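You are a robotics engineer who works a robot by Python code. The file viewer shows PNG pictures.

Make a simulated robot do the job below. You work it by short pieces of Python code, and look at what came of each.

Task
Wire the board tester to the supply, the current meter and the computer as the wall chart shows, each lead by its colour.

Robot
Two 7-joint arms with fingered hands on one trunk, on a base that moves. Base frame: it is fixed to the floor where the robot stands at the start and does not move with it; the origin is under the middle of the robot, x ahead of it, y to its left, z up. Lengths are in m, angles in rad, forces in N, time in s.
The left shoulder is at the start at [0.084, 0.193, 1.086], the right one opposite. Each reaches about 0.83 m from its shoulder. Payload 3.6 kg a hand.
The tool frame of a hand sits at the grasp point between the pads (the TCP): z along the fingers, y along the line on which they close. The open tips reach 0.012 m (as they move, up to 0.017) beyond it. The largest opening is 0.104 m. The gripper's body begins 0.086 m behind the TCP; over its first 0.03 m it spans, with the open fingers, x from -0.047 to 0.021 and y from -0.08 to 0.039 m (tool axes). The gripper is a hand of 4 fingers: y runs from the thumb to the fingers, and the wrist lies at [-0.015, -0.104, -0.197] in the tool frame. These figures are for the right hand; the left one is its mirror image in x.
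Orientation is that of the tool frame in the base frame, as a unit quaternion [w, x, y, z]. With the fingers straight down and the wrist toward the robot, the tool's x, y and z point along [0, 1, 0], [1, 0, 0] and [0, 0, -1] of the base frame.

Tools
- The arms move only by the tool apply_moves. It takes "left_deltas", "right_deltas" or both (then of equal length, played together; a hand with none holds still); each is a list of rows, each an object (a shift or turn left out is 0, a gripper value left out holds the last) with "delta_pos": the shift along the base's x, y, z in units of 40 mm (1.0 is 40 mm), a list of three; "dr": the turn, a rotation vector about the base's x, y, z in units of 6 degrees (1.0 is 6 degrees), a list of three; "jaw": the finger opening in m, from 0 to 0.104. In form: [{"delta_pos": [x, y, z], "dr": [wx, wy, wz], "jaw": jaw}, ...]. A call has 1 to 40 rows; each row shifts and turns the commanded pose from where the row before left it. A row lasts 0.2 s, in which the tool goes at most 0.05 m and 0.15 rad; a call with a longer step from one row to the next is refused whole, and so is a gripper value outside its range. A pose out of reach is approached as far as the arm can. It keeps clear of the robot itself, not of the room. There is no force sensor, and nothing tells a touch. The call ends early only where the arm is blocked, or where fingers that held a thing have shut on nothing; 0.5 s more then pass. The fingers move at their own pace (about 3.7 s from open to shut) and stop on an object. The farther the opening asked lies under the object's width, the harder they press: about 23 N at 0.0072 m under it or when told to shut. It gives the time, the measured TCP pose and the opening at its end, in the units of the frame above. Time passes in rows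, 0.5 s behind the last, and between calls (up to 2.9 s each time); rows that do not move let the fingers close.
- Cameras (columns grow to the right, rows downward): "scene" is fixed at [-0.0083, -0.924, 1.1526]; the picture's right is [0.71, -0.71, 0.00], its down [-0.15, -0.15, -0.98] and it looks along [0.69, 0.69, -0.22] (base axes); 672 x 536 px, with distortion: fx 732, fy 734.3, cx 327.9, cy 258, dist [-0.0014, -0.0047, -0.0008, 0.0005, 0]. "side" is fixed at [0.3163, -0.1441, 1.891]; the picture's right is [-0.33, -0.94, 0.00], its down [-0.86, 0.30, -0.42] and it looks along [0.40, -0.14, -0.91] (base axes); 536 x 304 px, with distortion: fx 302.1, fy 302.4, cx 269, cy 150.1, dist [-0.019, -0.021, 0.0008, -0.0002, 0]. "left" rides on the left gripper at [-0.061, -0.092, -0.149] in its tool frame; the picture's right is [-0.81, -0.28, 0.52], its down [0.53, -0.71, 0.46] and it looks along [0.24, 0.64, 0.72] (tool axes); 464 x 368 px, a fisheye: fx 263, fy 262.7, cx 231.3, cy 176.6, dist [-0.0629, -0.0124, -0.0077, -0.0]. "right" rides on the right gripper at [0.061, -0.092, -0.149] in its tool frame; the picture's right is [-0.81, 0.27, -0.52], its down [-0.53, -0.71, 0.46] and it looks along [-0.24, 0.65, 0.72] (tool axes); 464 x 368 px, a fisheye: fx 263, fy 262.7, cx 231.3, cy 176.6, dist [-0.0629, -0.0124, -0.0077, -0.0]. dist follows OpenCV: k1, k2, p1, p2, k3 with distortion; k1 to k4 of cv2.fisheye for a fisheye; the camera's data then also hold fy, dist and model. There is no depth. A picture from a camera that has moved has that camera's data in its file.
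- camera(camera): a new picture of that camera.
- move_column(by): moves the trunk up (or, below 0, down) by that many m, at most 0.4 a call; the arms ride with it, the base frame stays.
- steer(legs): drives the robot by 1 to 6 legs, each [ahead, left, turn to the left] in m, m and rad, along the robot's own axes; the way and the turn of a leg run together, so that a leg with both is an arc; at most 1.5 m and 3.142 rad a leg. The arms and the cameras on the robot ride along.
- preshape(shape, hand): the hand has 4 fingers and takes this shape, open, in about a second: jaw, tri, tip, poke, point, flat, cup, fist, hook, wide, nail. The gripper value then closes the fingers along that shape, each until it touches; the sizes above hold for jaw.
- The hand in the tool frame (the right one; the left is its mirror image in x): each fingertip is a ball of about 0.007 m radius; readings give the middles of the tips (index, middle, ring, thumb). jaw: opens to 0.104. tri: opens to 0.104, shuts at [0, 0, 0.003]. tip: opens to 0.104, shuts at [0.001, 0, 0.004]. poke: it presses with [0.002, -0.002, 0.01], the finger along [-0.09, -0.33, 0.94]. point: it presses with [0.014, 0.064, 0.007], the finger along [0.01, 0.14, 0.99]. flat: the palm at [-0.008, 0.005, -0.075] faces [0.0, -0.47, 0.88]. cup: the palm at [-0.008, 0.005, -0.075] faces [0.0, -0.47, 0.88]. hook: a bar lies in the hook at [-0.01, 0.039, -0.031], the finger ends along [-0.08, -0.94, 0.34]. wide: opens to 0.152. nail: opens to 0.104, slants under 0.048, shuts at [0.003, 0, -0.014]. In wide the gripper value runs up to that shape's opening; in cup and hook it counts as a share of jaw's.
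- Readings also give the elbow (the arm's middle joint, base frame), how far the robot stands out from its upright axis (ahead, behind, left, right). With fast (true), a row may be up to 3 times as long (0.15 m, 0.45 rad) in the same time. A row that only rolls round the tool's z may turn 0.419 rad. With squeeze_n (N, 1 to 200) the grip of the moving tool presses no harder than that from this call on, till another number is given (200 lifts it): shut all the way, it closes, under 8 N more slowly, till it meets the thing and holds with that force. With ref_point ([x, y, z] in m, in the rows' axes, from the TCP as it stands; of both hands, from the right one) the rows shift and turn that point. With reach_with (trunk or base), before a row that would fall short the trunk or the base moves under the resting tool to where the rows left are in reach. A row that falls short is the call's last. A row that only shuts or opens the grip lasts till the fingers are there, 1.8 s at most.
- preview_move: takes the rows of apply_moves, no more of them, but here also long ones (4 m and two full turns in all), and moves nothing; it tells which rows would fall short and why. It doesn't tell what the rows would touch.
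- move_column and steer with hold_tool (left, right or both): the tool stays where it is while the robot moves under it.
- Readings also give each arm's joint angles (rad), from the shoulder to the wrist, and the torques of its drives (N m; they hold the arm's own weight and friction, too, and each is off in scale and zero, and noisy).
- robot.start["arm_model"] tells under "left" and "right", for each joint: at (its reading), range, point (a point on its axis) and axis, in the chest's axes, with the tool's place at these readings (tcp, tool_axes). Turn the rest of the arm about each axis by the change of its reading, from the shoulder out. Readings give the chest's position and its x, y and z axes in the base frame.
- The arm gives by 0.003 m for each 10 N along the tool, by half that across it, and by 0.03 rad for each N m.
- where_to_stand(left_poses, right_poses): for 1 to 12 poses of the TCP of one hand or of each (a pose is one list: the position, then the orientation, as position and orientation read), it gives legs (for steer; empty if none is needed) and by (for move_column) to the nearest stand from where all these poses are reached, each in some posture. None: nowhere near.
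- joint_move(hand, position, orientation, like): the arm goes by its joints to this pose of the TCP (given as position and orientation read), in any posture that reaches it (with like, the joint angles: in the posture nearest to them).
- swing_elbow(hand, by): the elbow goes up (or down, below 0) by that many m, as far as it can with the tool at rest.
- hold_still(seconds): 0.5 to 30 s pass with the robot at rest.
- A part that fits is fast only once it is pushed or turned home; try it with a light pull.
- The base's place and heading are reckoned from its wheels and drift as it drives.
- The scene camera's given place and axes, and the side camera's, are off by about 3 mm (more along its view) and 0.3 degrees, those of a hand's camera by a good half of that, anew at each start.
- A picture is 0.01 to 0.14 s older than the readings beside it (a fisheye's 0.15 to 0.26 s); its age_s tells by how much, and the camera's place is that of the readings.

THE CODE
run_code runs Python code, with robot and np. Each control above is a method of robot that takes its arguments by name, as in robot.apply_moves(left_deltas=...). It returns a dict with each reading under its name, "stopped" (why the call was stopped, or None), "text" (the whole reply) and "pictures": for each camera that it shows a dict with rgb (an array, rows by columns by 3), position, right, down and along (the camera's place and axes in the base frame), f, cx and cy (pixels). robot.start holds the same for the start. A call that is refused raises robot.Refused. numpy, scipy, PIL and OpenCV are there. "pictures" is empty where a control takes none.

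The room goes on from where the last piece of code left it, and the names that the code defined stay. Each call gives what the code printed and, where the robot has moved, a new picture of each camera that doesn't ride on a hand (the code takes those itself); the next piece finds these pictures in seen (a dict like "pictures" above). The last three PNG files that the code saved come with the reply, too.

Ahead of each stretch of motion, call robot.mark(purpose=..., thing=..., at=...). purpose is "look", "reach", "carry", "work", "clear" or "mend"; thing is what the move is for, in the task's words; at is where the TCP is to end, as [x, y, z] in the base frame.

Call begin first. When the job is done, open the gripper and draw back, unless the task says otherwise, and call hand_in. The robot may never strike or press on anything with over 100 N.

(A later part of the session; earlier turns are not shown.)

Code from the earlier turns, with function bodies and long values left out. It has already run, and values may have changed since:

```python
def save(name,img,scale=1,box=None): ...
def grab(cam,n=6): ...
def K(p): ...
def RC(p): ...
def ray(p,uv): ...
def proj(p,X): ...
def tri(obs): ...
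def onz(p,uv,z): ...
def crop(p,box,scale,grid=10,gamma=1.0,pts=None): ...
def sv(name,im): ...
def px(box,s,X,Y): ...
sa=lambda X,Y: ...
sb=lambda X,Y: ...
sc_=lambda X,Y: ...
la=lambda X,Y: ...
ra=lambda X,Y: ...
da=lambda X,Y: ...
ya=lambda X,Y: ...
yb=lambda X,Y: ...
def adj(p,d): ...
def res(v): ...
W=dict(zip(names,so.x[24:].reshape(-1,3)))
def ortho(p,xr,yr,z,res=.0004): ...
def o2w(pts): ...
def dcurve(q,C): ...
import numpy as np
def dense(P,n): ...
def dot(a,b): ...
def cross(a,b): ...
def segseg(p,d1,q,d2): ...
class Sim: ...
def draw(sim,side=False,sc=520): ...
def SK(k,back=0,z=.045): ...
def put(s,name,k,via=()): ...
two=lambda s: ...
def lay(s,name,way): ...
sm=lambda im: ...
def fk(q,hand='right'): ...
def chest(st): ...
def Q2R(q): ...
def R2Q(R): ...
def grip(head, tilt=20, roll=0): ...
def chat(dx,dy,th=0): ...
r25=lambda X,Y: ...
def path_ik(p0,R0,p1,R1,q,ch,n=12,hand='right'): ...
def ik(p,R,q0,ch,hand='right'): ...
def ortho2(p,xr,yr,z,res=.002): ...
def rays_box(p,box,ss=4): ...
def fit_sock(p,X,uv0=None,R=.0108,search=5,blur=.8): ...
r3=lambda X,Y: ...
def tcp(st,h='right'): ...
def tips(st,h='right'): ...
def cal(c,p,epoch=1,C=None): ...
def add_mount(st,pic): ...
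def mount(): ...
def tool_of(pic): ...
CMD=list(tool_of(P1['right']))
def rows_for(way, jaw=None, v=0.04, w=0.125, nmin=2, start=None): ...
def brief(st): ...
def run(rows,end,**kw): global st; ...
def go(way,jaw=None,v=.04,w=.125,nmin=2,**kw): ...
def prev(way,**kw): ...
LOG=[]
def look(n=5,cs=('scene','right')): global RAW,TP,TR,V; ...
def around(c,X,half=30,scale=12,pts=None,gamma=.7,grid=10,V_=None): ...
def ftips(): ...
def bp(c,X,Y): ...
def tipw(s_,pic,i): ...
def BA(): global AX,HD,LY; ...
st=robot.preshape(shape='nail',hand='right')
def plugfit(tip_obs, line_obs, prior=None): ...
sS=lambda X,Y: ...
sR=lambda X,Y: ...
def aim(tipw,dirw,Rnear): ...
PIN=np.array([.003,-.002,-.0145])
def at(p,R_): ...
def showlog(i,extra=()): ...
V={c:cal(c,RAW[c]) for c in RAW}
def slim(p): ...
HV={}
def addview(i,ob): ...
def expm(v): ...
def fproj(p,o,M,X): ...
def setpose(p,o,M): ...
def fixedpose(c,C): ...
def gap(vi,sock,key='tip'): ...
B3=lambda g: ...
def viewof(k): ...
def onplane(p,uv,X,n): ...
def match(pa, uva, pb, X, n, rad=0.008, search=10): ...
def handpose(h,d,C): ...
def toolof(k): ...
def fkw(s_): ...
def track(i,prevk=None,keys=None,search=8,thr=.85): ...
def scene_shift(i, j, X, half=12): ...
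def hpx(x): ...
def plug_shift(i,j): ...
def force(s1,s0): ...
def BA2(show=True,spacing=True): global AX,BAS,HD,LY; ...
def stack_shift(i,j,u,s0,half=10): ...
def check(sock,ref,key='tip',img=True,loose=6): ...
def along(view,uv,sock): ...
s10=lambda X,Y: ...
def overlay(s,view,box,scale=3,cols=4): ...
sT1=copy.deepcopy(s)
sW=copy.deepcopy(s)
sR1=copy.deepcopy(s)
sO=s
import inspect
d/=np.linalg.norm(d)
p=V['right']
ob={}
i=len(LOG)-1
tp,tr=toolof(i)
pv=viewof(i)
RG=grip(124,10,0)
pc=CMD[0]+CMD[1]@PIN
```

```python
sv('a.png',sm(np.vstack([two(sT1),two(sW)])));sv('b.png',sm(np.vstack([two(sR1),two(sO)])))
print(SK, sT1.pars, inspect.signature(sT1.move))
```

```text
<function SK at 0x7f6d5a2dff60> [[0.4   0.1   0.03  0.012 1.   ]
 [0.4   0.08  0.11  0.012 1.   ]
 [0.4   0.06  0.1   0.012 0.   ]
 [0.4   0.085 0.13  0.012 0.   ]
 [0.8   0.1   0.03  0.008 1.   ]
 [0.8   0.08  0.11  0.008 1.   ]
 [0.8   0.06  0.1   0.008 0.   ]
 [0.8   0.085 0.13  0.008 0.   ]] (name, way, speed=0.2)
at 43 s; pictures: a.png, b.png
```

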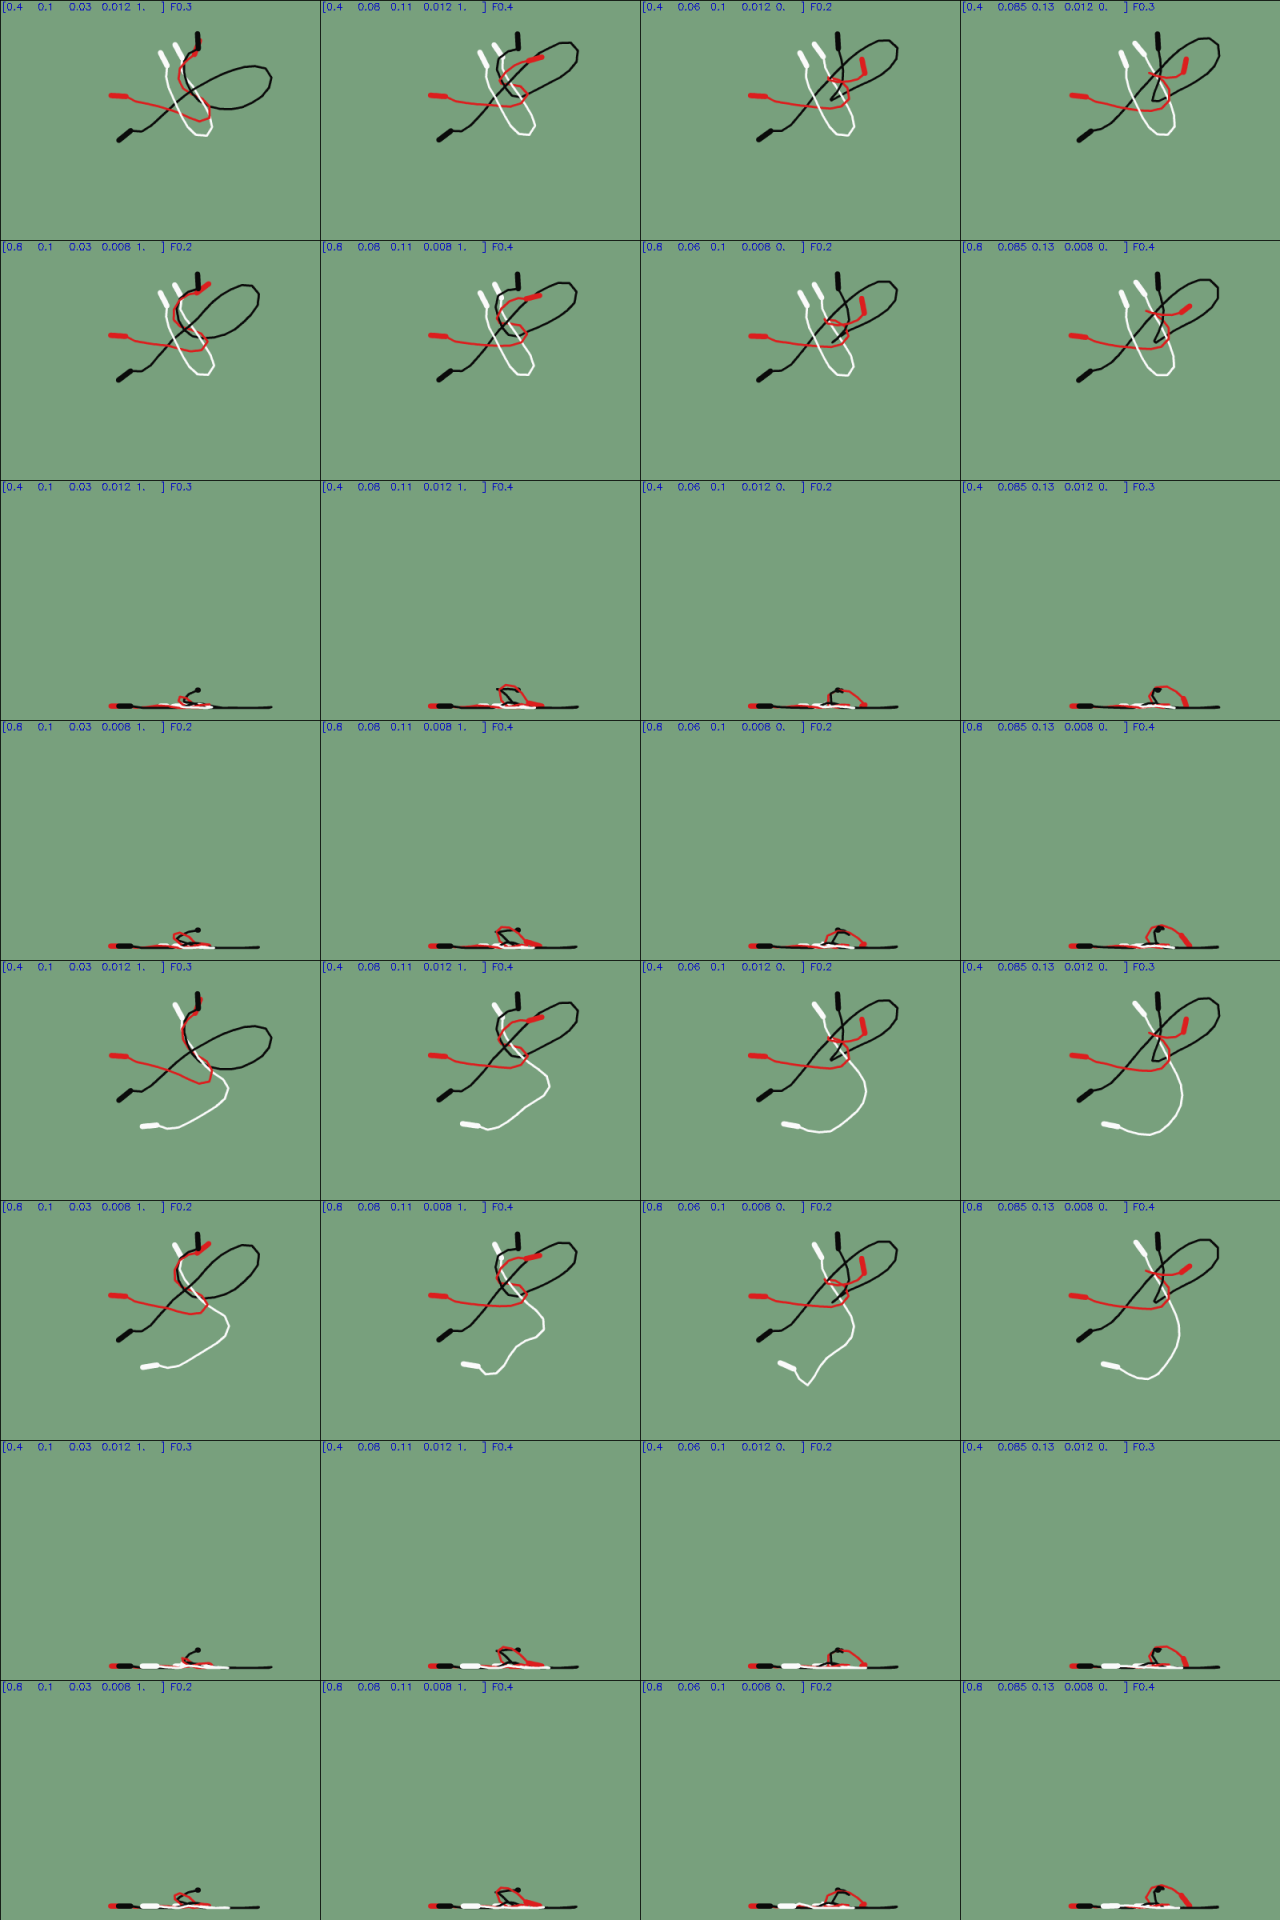

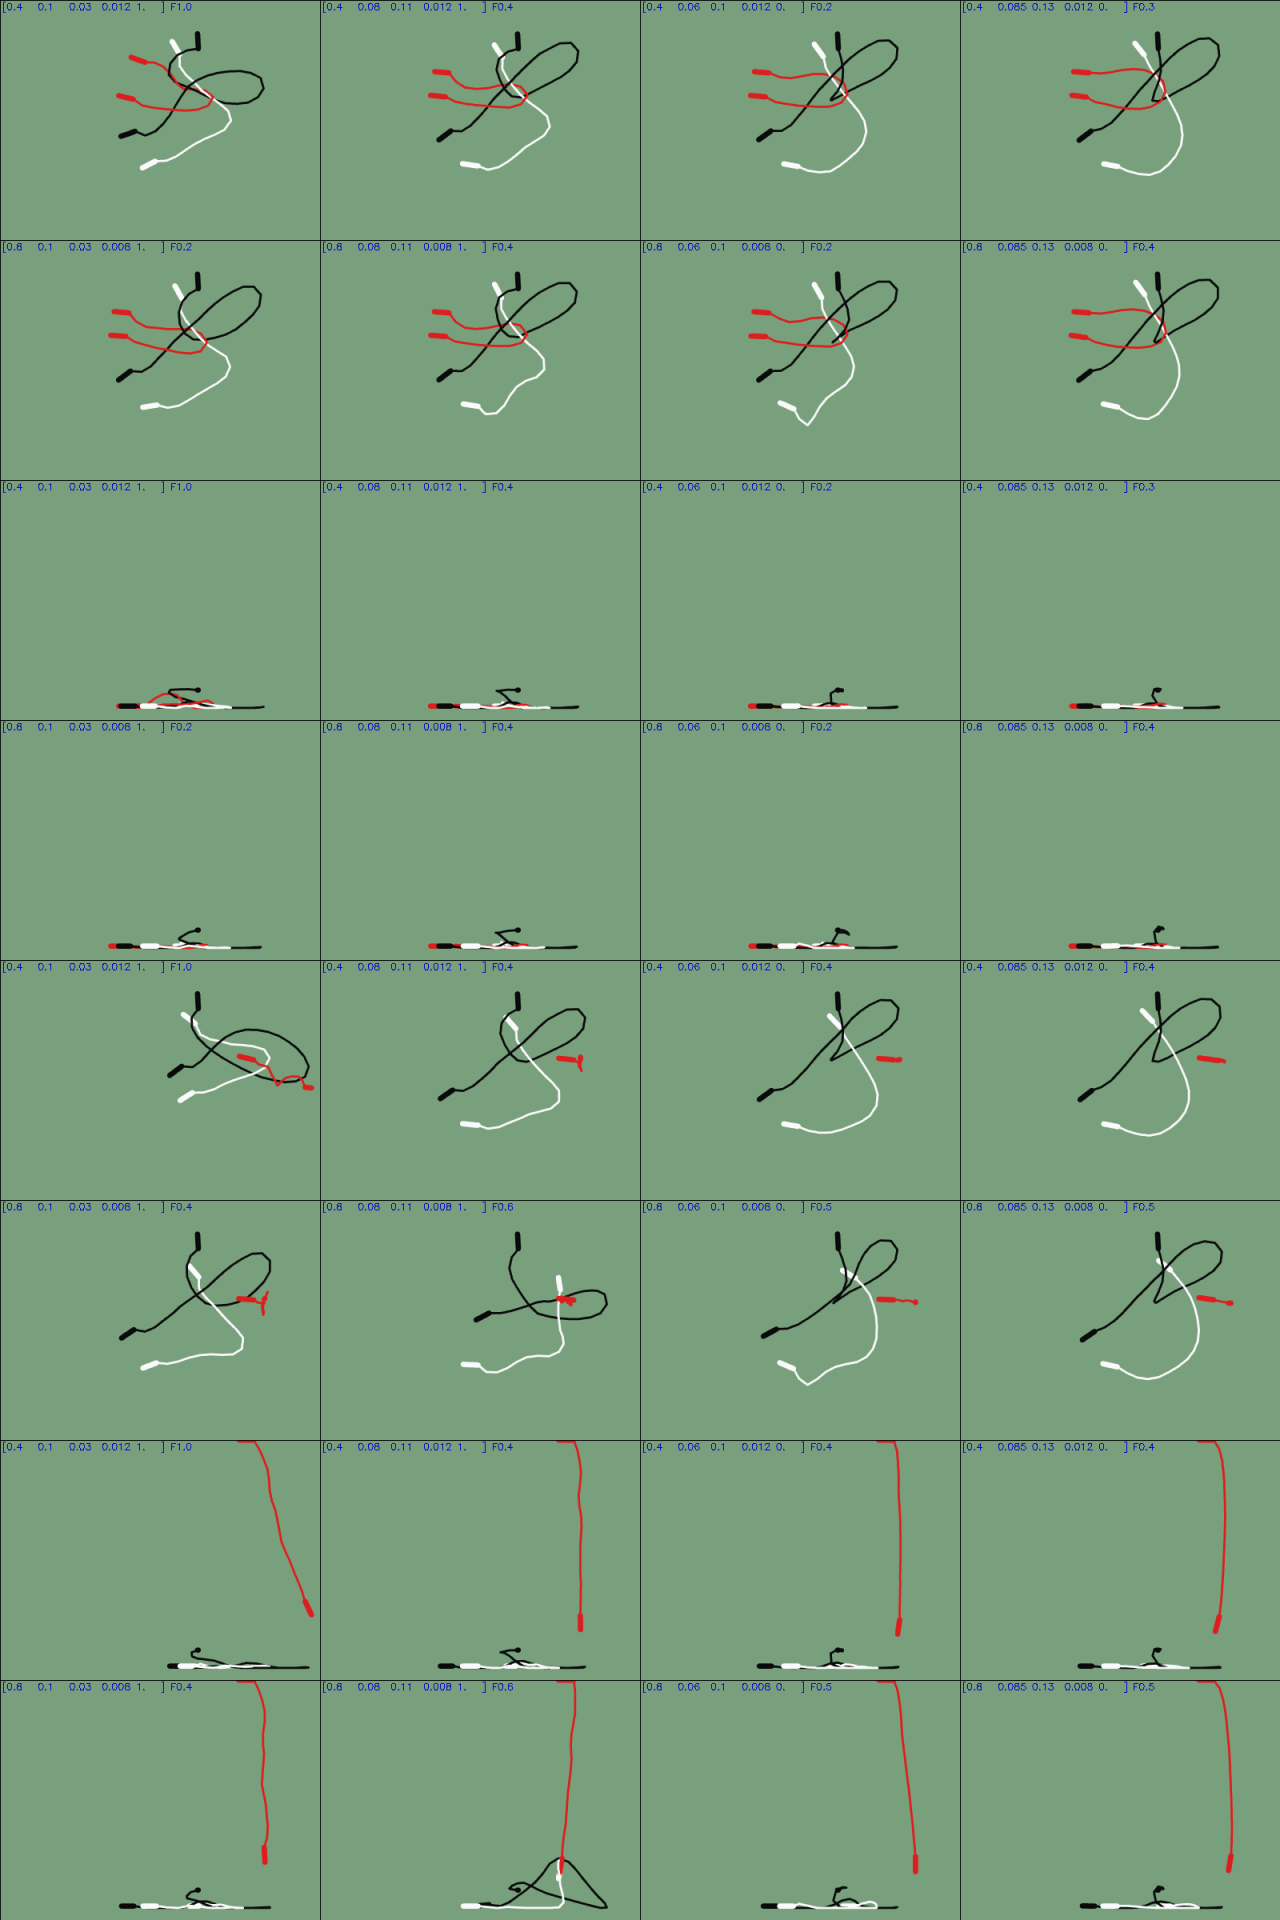

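```python
robot.mark(purpose='carry',thing='red lead plug (fold it back off the white lead)',at=at([.71,-.425,.81],grip(25,10))[0].tolist())
p0=CMD[0].copy()
run([dict(delta_pos=[0,0,.2]),dict(delta_pos=[0,-.02,.2]),dict(delta_pos=[0,-.04,.2]),dict(delta_pos=[0,-.06,.2])],[p0+[0,-.0048,.032],CMD[1]])
look();print(ftips())
sv('a.png',np.hstack([around('scene',TP+[0,0,.01],45,7),crop(V['right'],(150,150,290,290),4.5,20,.8)]))
way=[at([.69,-.20,.895],grip(108,10)),at([.695,-.27,.925],grip(80,10)),at([.71,-.36,.92],grip(48,10)),at([.712,-.415,.875],grip(28,10))]
prev(way+[at([.71,-.425,.81],grip(25,10))])
```

```text
t 44.1 stopped None pos [0.6912, -0.1581, 0.8241] w 0.0072 q [1.054, 1.302, -0.496, 1.763, 1.562, -0.974, -0.084] tips [0.0043, 0.0087, -0.0139] [0.0019, -0.0132, -0.0147] tq [10.26, 7.87, 11.08, 2.24, 0.26, 0.52, 0.03] chest [0.1861, 0.0839, 1.0995]
tool [ 0.6915 -0.1596  0.8239] -cmd mm [ 0.  -0.5 -0.6] deg [0.09 0.06 0.07] read-tool [-0.3  1.5  0.2]
[[ 0.6977 -0.1532  0.8384]
 [ 0.6809 -0.1676  0.8387]]
17 every row is in reach
right fingertips at the last pose, as now bent (base frame): [[0.715, -0.433, 0.81], [0.693, -0.43, 0.849], [0.675, -0.435, 0.854], [0.704, -0.414, 0.81]]
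at 44 s; pictures: scene, side, a.png
```

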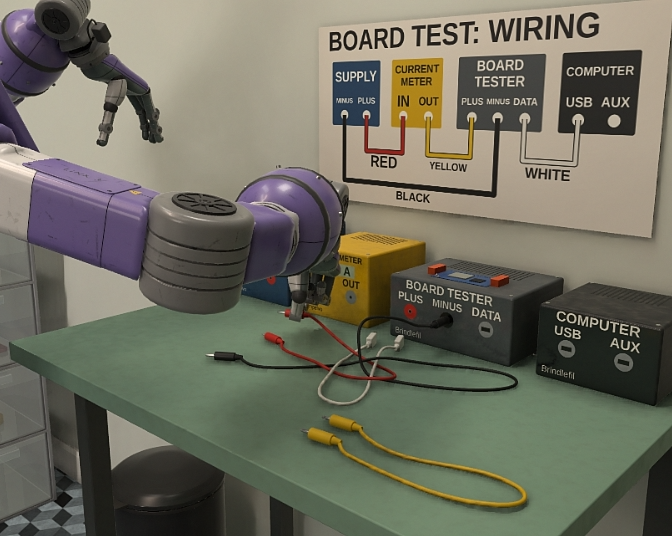

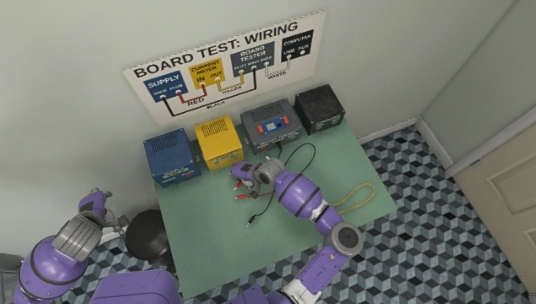

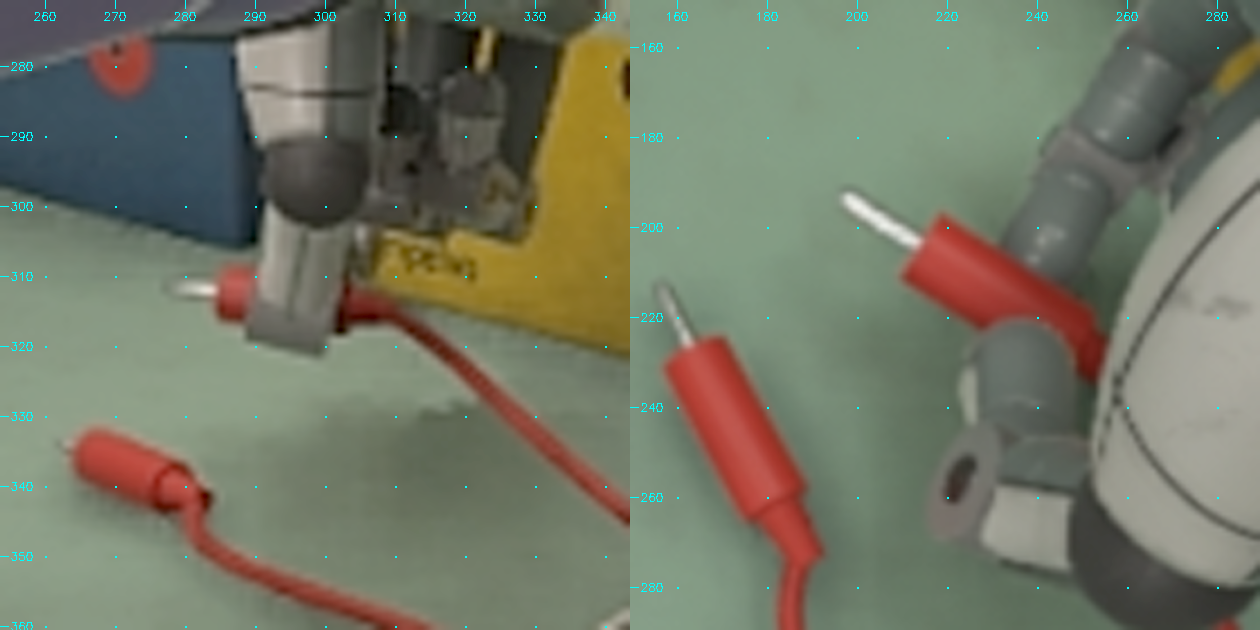

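```python
go(way,squeeze_n=8);look()
def over(box=(240,240,540,430)):
    sv('a.png',crop(V['scene'],box,1200/(box[2]-box[0]),20,.7));sv('b.png',crop(V['right'],(0,0,464,368),2.3,40,.8))
over()
```

```text
t 47.5 stopped None pos [0.7125, -0.4163, 0.8599] w 0.0064 q [0.908, 1.546, -0.419, 1.641, 0.899, -1.236, 1.567] tips [0.0043, 0.0087, -0.0139] [0.0019, -0.0132, -0.0147] tq [7.61, 11.16, 11.02, 1.06, -0.67, 0.19, 0.08] chest [0.1862, 0.084, 1.0995]
tool [ 0.7137 -0.4157  0.8588] -cmd mm [ 1.1  1.3 -1.4] deg [-0.38 -0.09  0.2 ] read-tool [-1.2 -0.6  1.1]
at 47 s; pictures: scene, side, a.png, b.png
```

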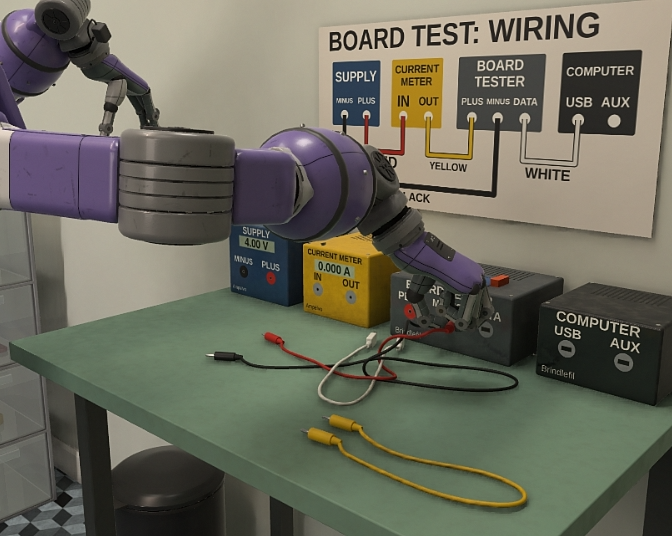

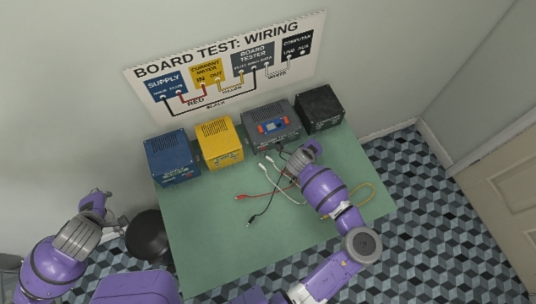

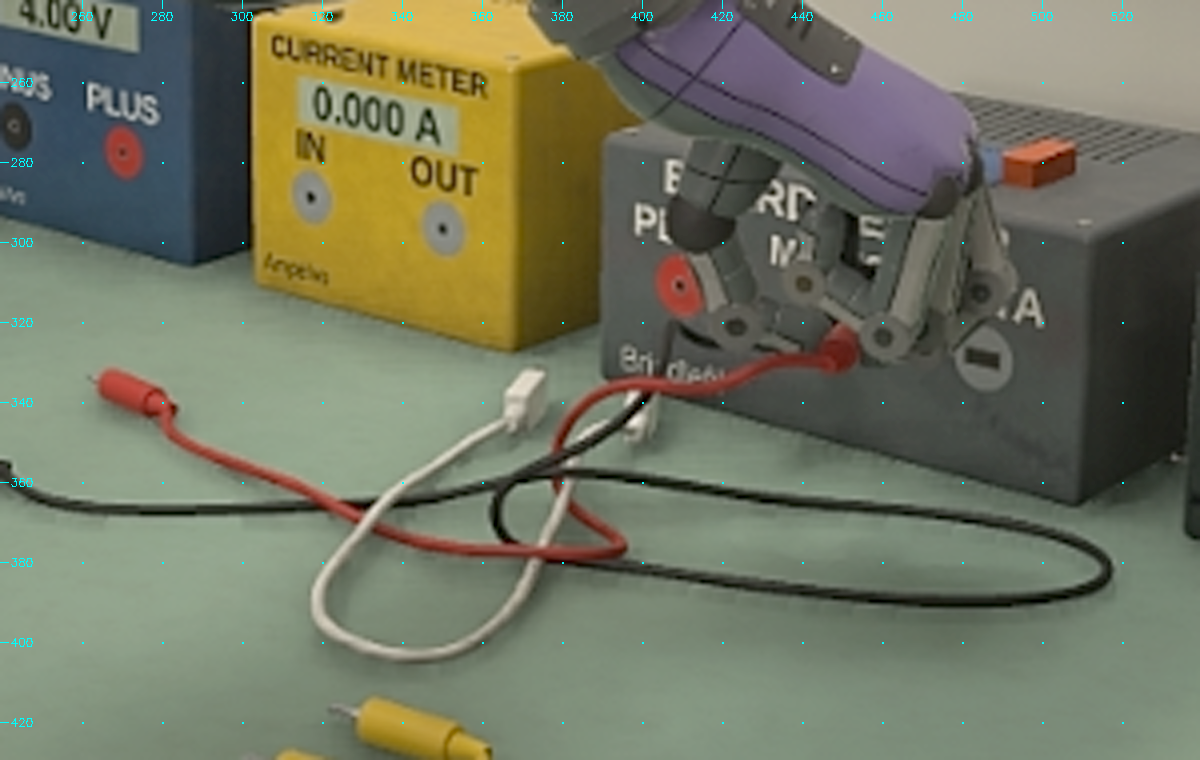

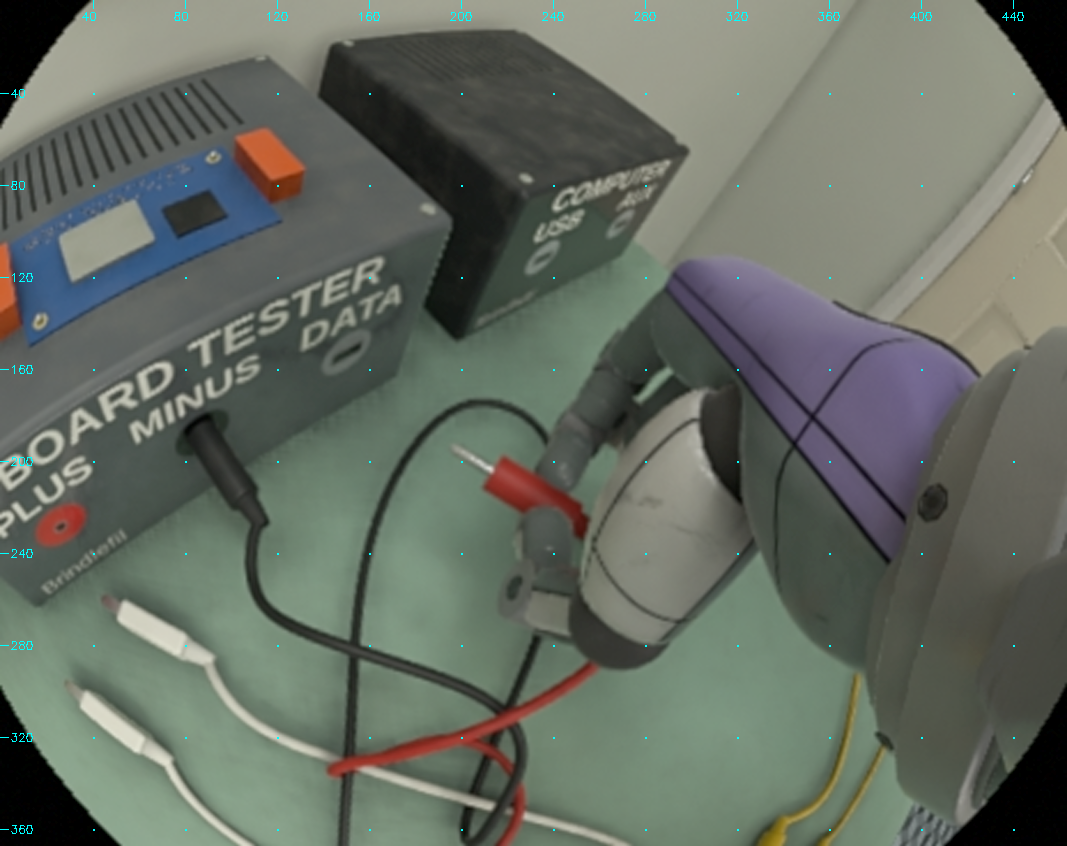

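```python
i=len(LOG)-1;p=V['right'];ob=track(i)
for k in ['t_plus','t_data','c_usb','c_aux']:
    uv,e=fit_sock(p,W[k]);print(k,uv,proj(p,W[k]),e);ob[k]=(uv,.15 if k!='c_aux' else .3)
addview(i,ob);BA2(False);print(len(ob),toolof(i)[0]-TP)
sv('a.png',np.hstack([ortho(V['scene'],(.48,.82),(-.56,-.2),.803,.0006),ortho(viewof(i),(.48,.82),(-.56,-.2),.803,.0006)]))
```

```text
t_plus [ 25.8794 228.2199] [ 22.7469 229.0264] 0.06611948950752372
t_data [150.4478 152.9546] [148.112  153.1234] 0.06691111368526523
c_usb [235.4557 111.5848] [233.882  111.7122] 0.04090378598254303
c_aux [269.3339  96.8902] [267.8633  97.1381] 0.07155516285031285
13 [-0.0003  0.0018  0.0012]
at 47 s; pictures: a.png
```

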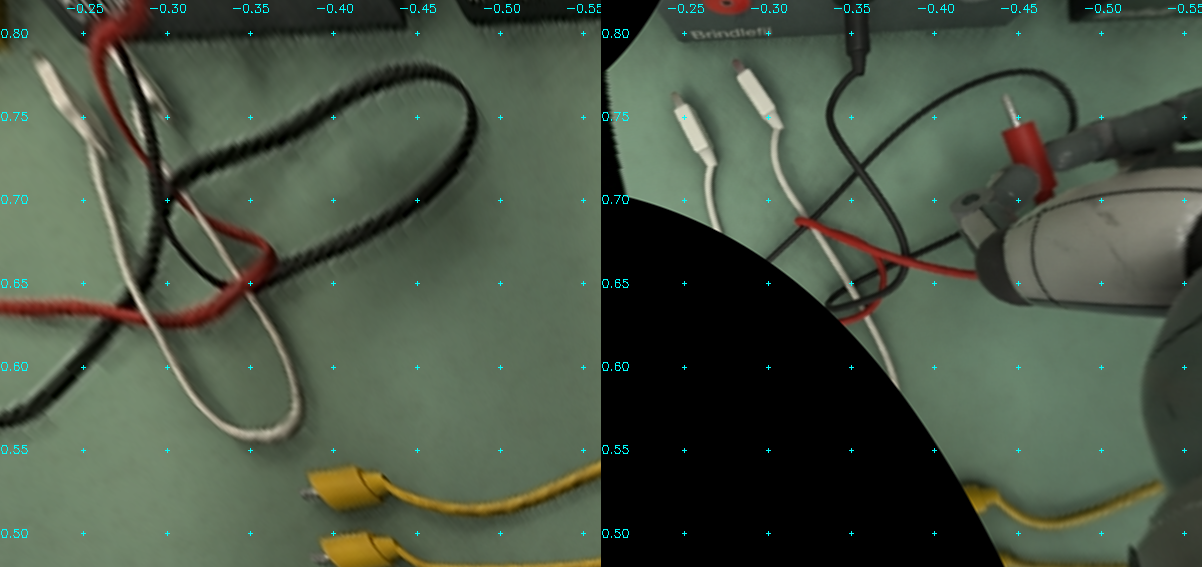

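```python
sv('a.png',crop(V['right'],(120,260,280,368),7,10,.7));sv('b.png',crop(V['scene'],(345,305,465,390),10,10,.6))
D=cal('side',grab('side',6));sv('c.png',crop(D,(250,135,320,205),12,10,.7))
```

```text
at 47 s; pictures: a.png, b.png, c.png
```

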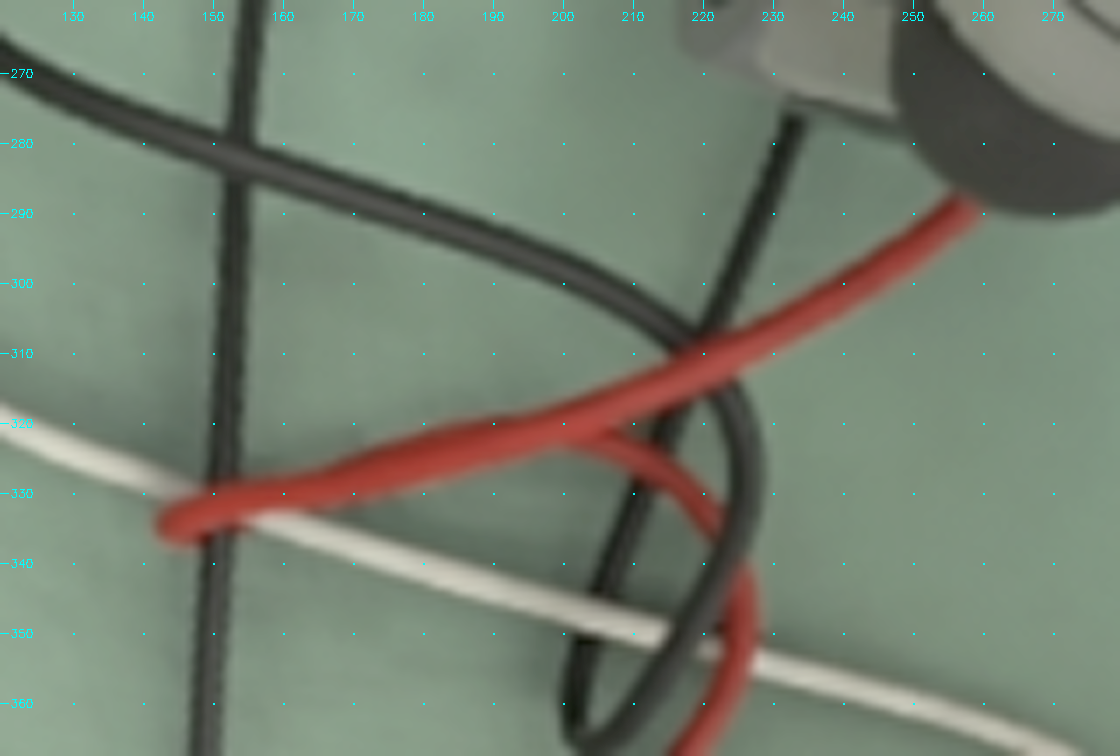

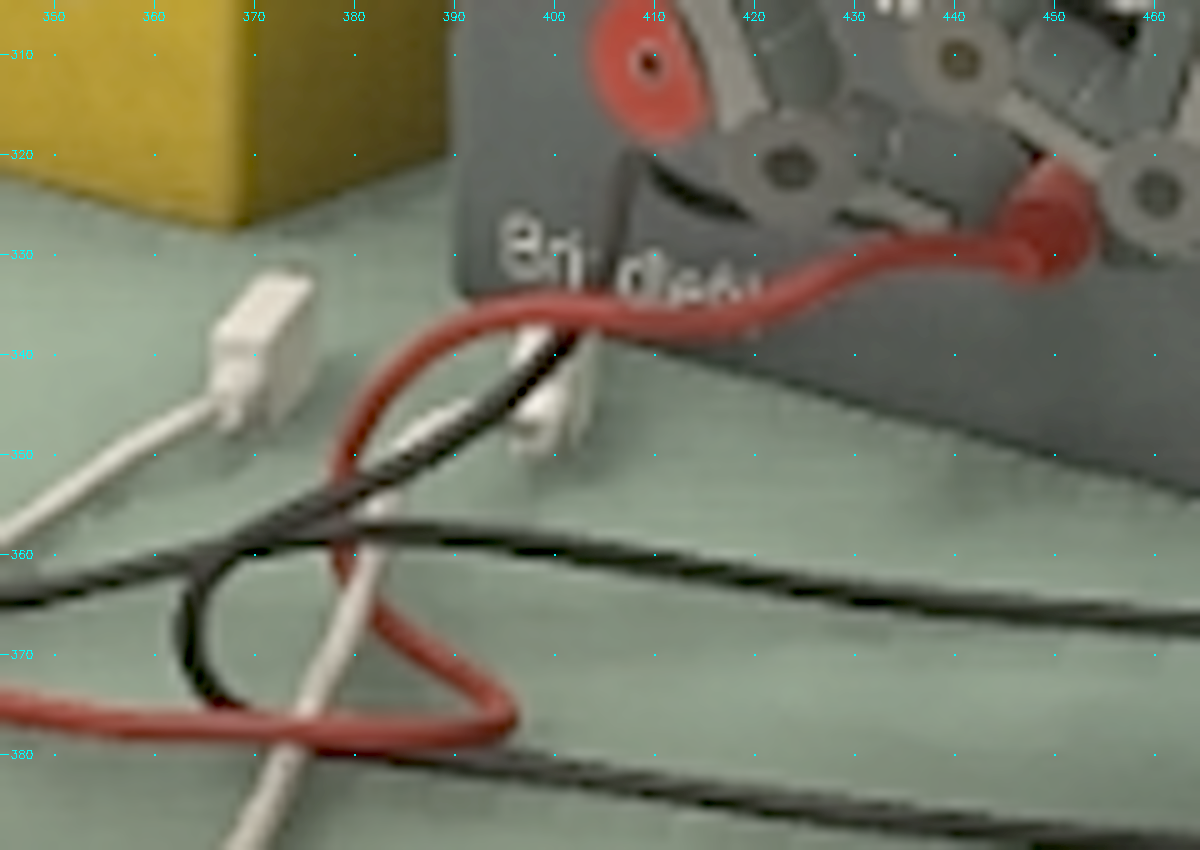

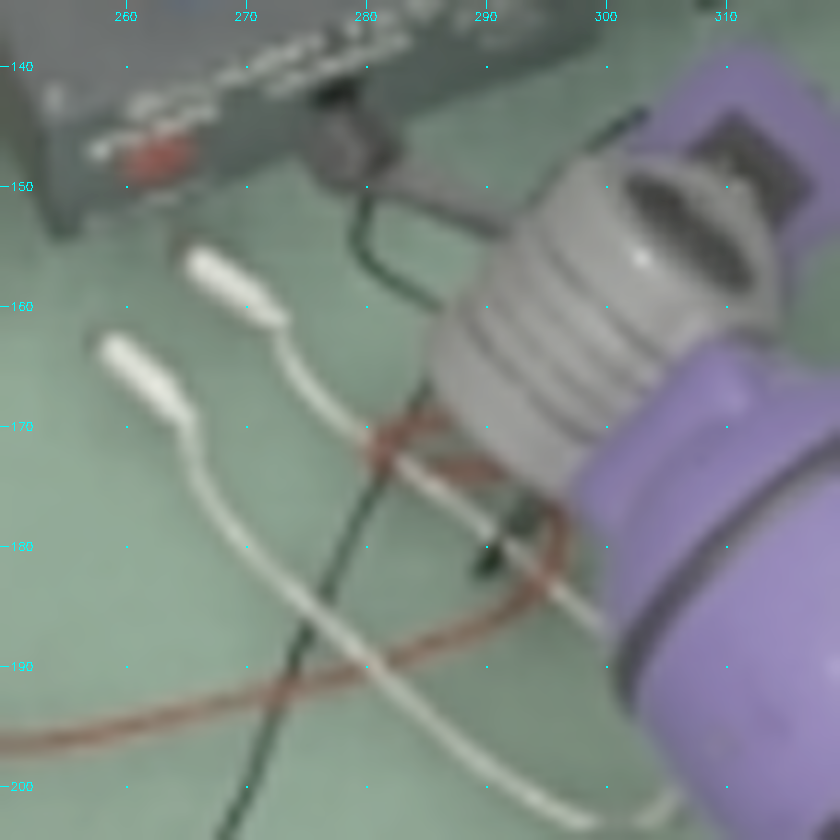

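```python
RG=grip(24,10)
go([at([.724,-.43,.835],RG),at([.726,-.431,.8085],RG)],v=.025)
robot.mark(purpose='clear',thing='red lead plug',at=(CMD[0]+[0,0,.08]).tolist())
run([dict(jaw=.024)],list(CMD),squeeze_n=5)
look();print(ftips());over((330,280,540,430))
```

```text
t 49.0 stopped None pos [0.7248, -0.4307, 0.7941] w 0.0065 q [0.948, 1.379, -0.487, 1.482, 0.756, -1.201, 1.583] tips [0.0043, 0.0087, -0.0139] [0.0032, -0.0137, -0.0162] tq [8.25, 10.64, 10.43, 1.32, -0.58, 0.11, 0.03] chest [0.1866, 0.0859, 1.0968]
t 50.4 stopped None pos [0.7251, -0.4305, 0.7936] w 0.0244 q [0.948, 1.377, -0.487, 1.48, 0.754, -1.201, 1.581] tips [0.002, 0.0191, -0.0144] [0.0019, -0.0206, -0.0146] tq [8.75, 10.79, 10.5, 1.71, -0.6, 0.19, 0.07] chest [0.1867, 0.0858, 1.0968]
tool [ 0.7273 -0.4312  0.7914] -cmd mm [ 0.9  1.8 -2.3] deg [-0.07  0.09  0.18] read-tool [-2.2  0.7  2.2]
[[ 0.7347 -0.4488  0.8059]
 [ 0.7183 -0.4127  0.8061]]
at 50 s; pictures: scene, side, a.png, b.png
```

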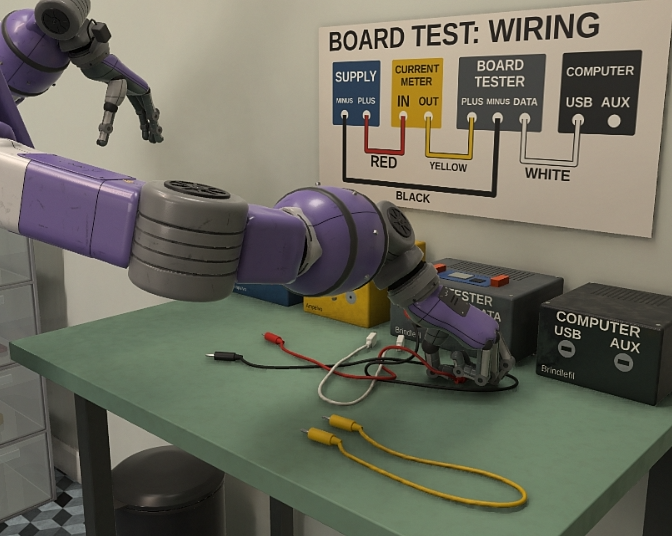

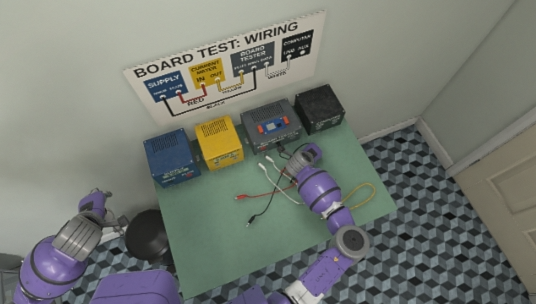

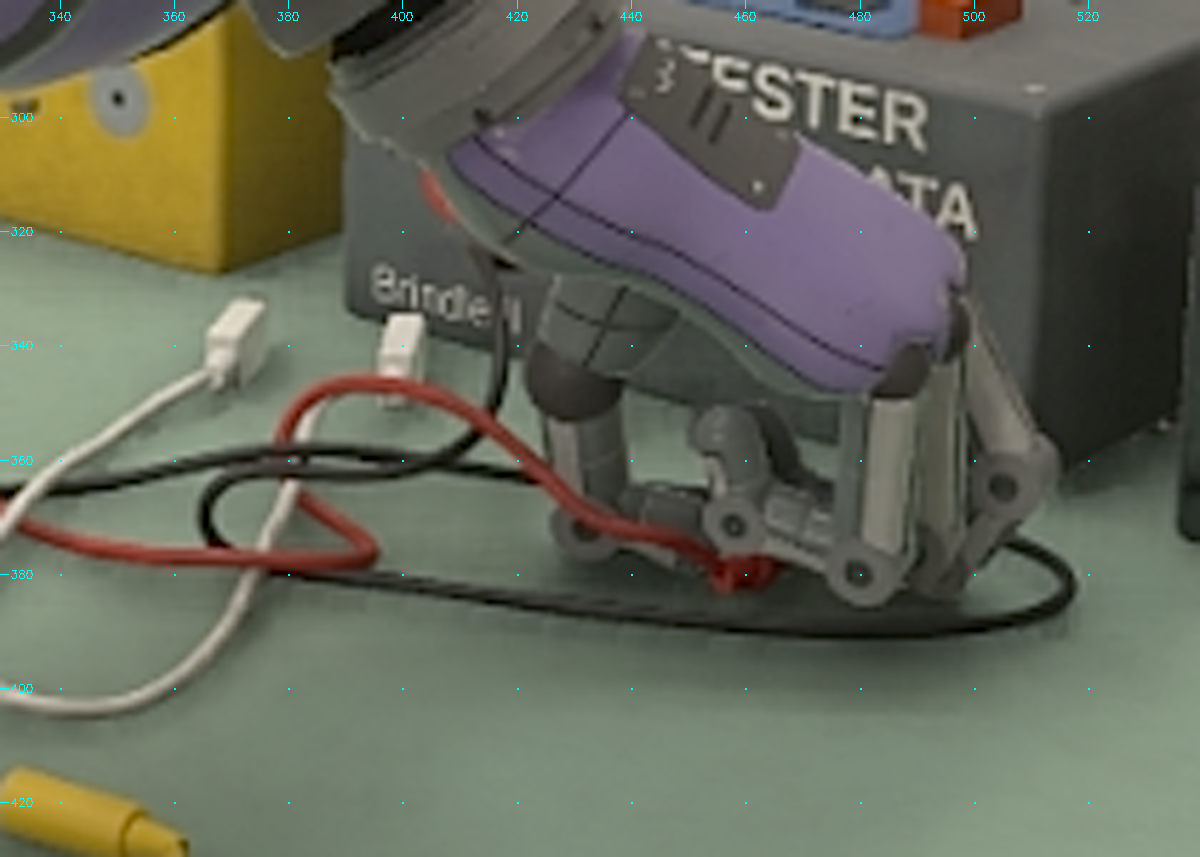

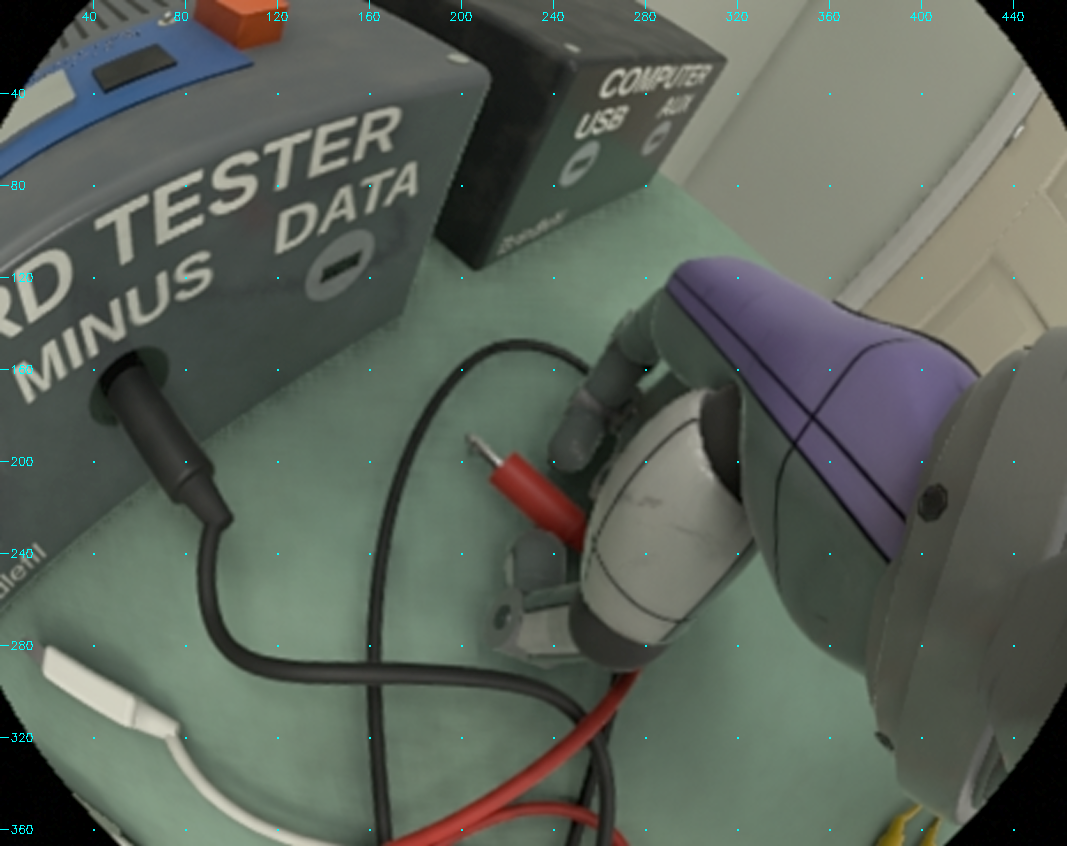

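```python
i=len(LOG)-1;p=V['right'];ob=track(i,20)
for k in ['t_data','c_usb','c_aux']:
    uv,e=fit_sock(p,W[k]);print(k,uv,proj(p,W[k]),e);ob[k]=(uv,.15 if k!='c_aux' else .3)
addview(i,ob);BA2(False);print(i,len(ob),toolof(i)[0]-TP)
sv('a.png',np.hstack([crop(viewof(20),(20,250,105,345),8,10,.9),crop(cal('scene',LOG[19][1]['scene']),(360,322,410,372),15.2,10,1.0)]))
sv('b.png',np.hstack([crop(p,(125,95,170,140),14,10,.6),crop(p,(0,270,90,360),7,10,.9)]))
```

```text
Traceback (most recent call last):
  File "code74", line 1, in <module>
    i=len(LOG)-1;p=V['right'];ob=track(i,20)
                                 ~~~~~^^^^^^
  File "code39", line 7, in track
    rk=prevk if prevk is not None and k in HV[prevk]['ob'] else REF[k]
                                           ~~^^^^^^^
KeyError: 20
at 50 s; pictures: none, as the robot has not moved
```

```python
print(list(HV),len(LOG))
i=len(LOG)-1;p=V['right'];ob=track(i,22)
for k in ['t_data','c_usb','c_aux']:
    uv,e=fit_sock(p,W[k]);print(k,uv,proj(p,W[k]),e);ob[k]=(uv,.15 if k!='c_aux' else .3)
addview(i,ob);BA2(False);print(i,len(ob),toolof(i)[0]-TP)
sv('a.png',np.hstack([crop(viewof(22),(20,250,105,345),8,10,.9),crop(cal('scene',LOG[19][1]['scene']),(360,322,410,360+0),20,10,1.0)]))
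sv('b.png',np.hstack([crop(p,(125,95,170,140),14,10,.6),crop(p,(0,270,90,360),7,10,.9)]))
```

```text
['l0', 'r0', 'r1', 'l1', 0, 8, 4, 7, 9, 10, 11, 12, 13, 14, 15, 16, 17, 18, 19, 22] 24
t_data [147.7248 115.4243] [148.8567 113.9792] 0.05450516321236462
c_usb [251.676   70.8978] [253.4334  69.8476] 0.03639846243395787
c_aux [285.0397  59.5965] [286.6322  58.8693] 0.04710500318099889
23 8 [-0.0011  0.0002  0.0018]
at 50 s; pictures: a.png, b.png
```

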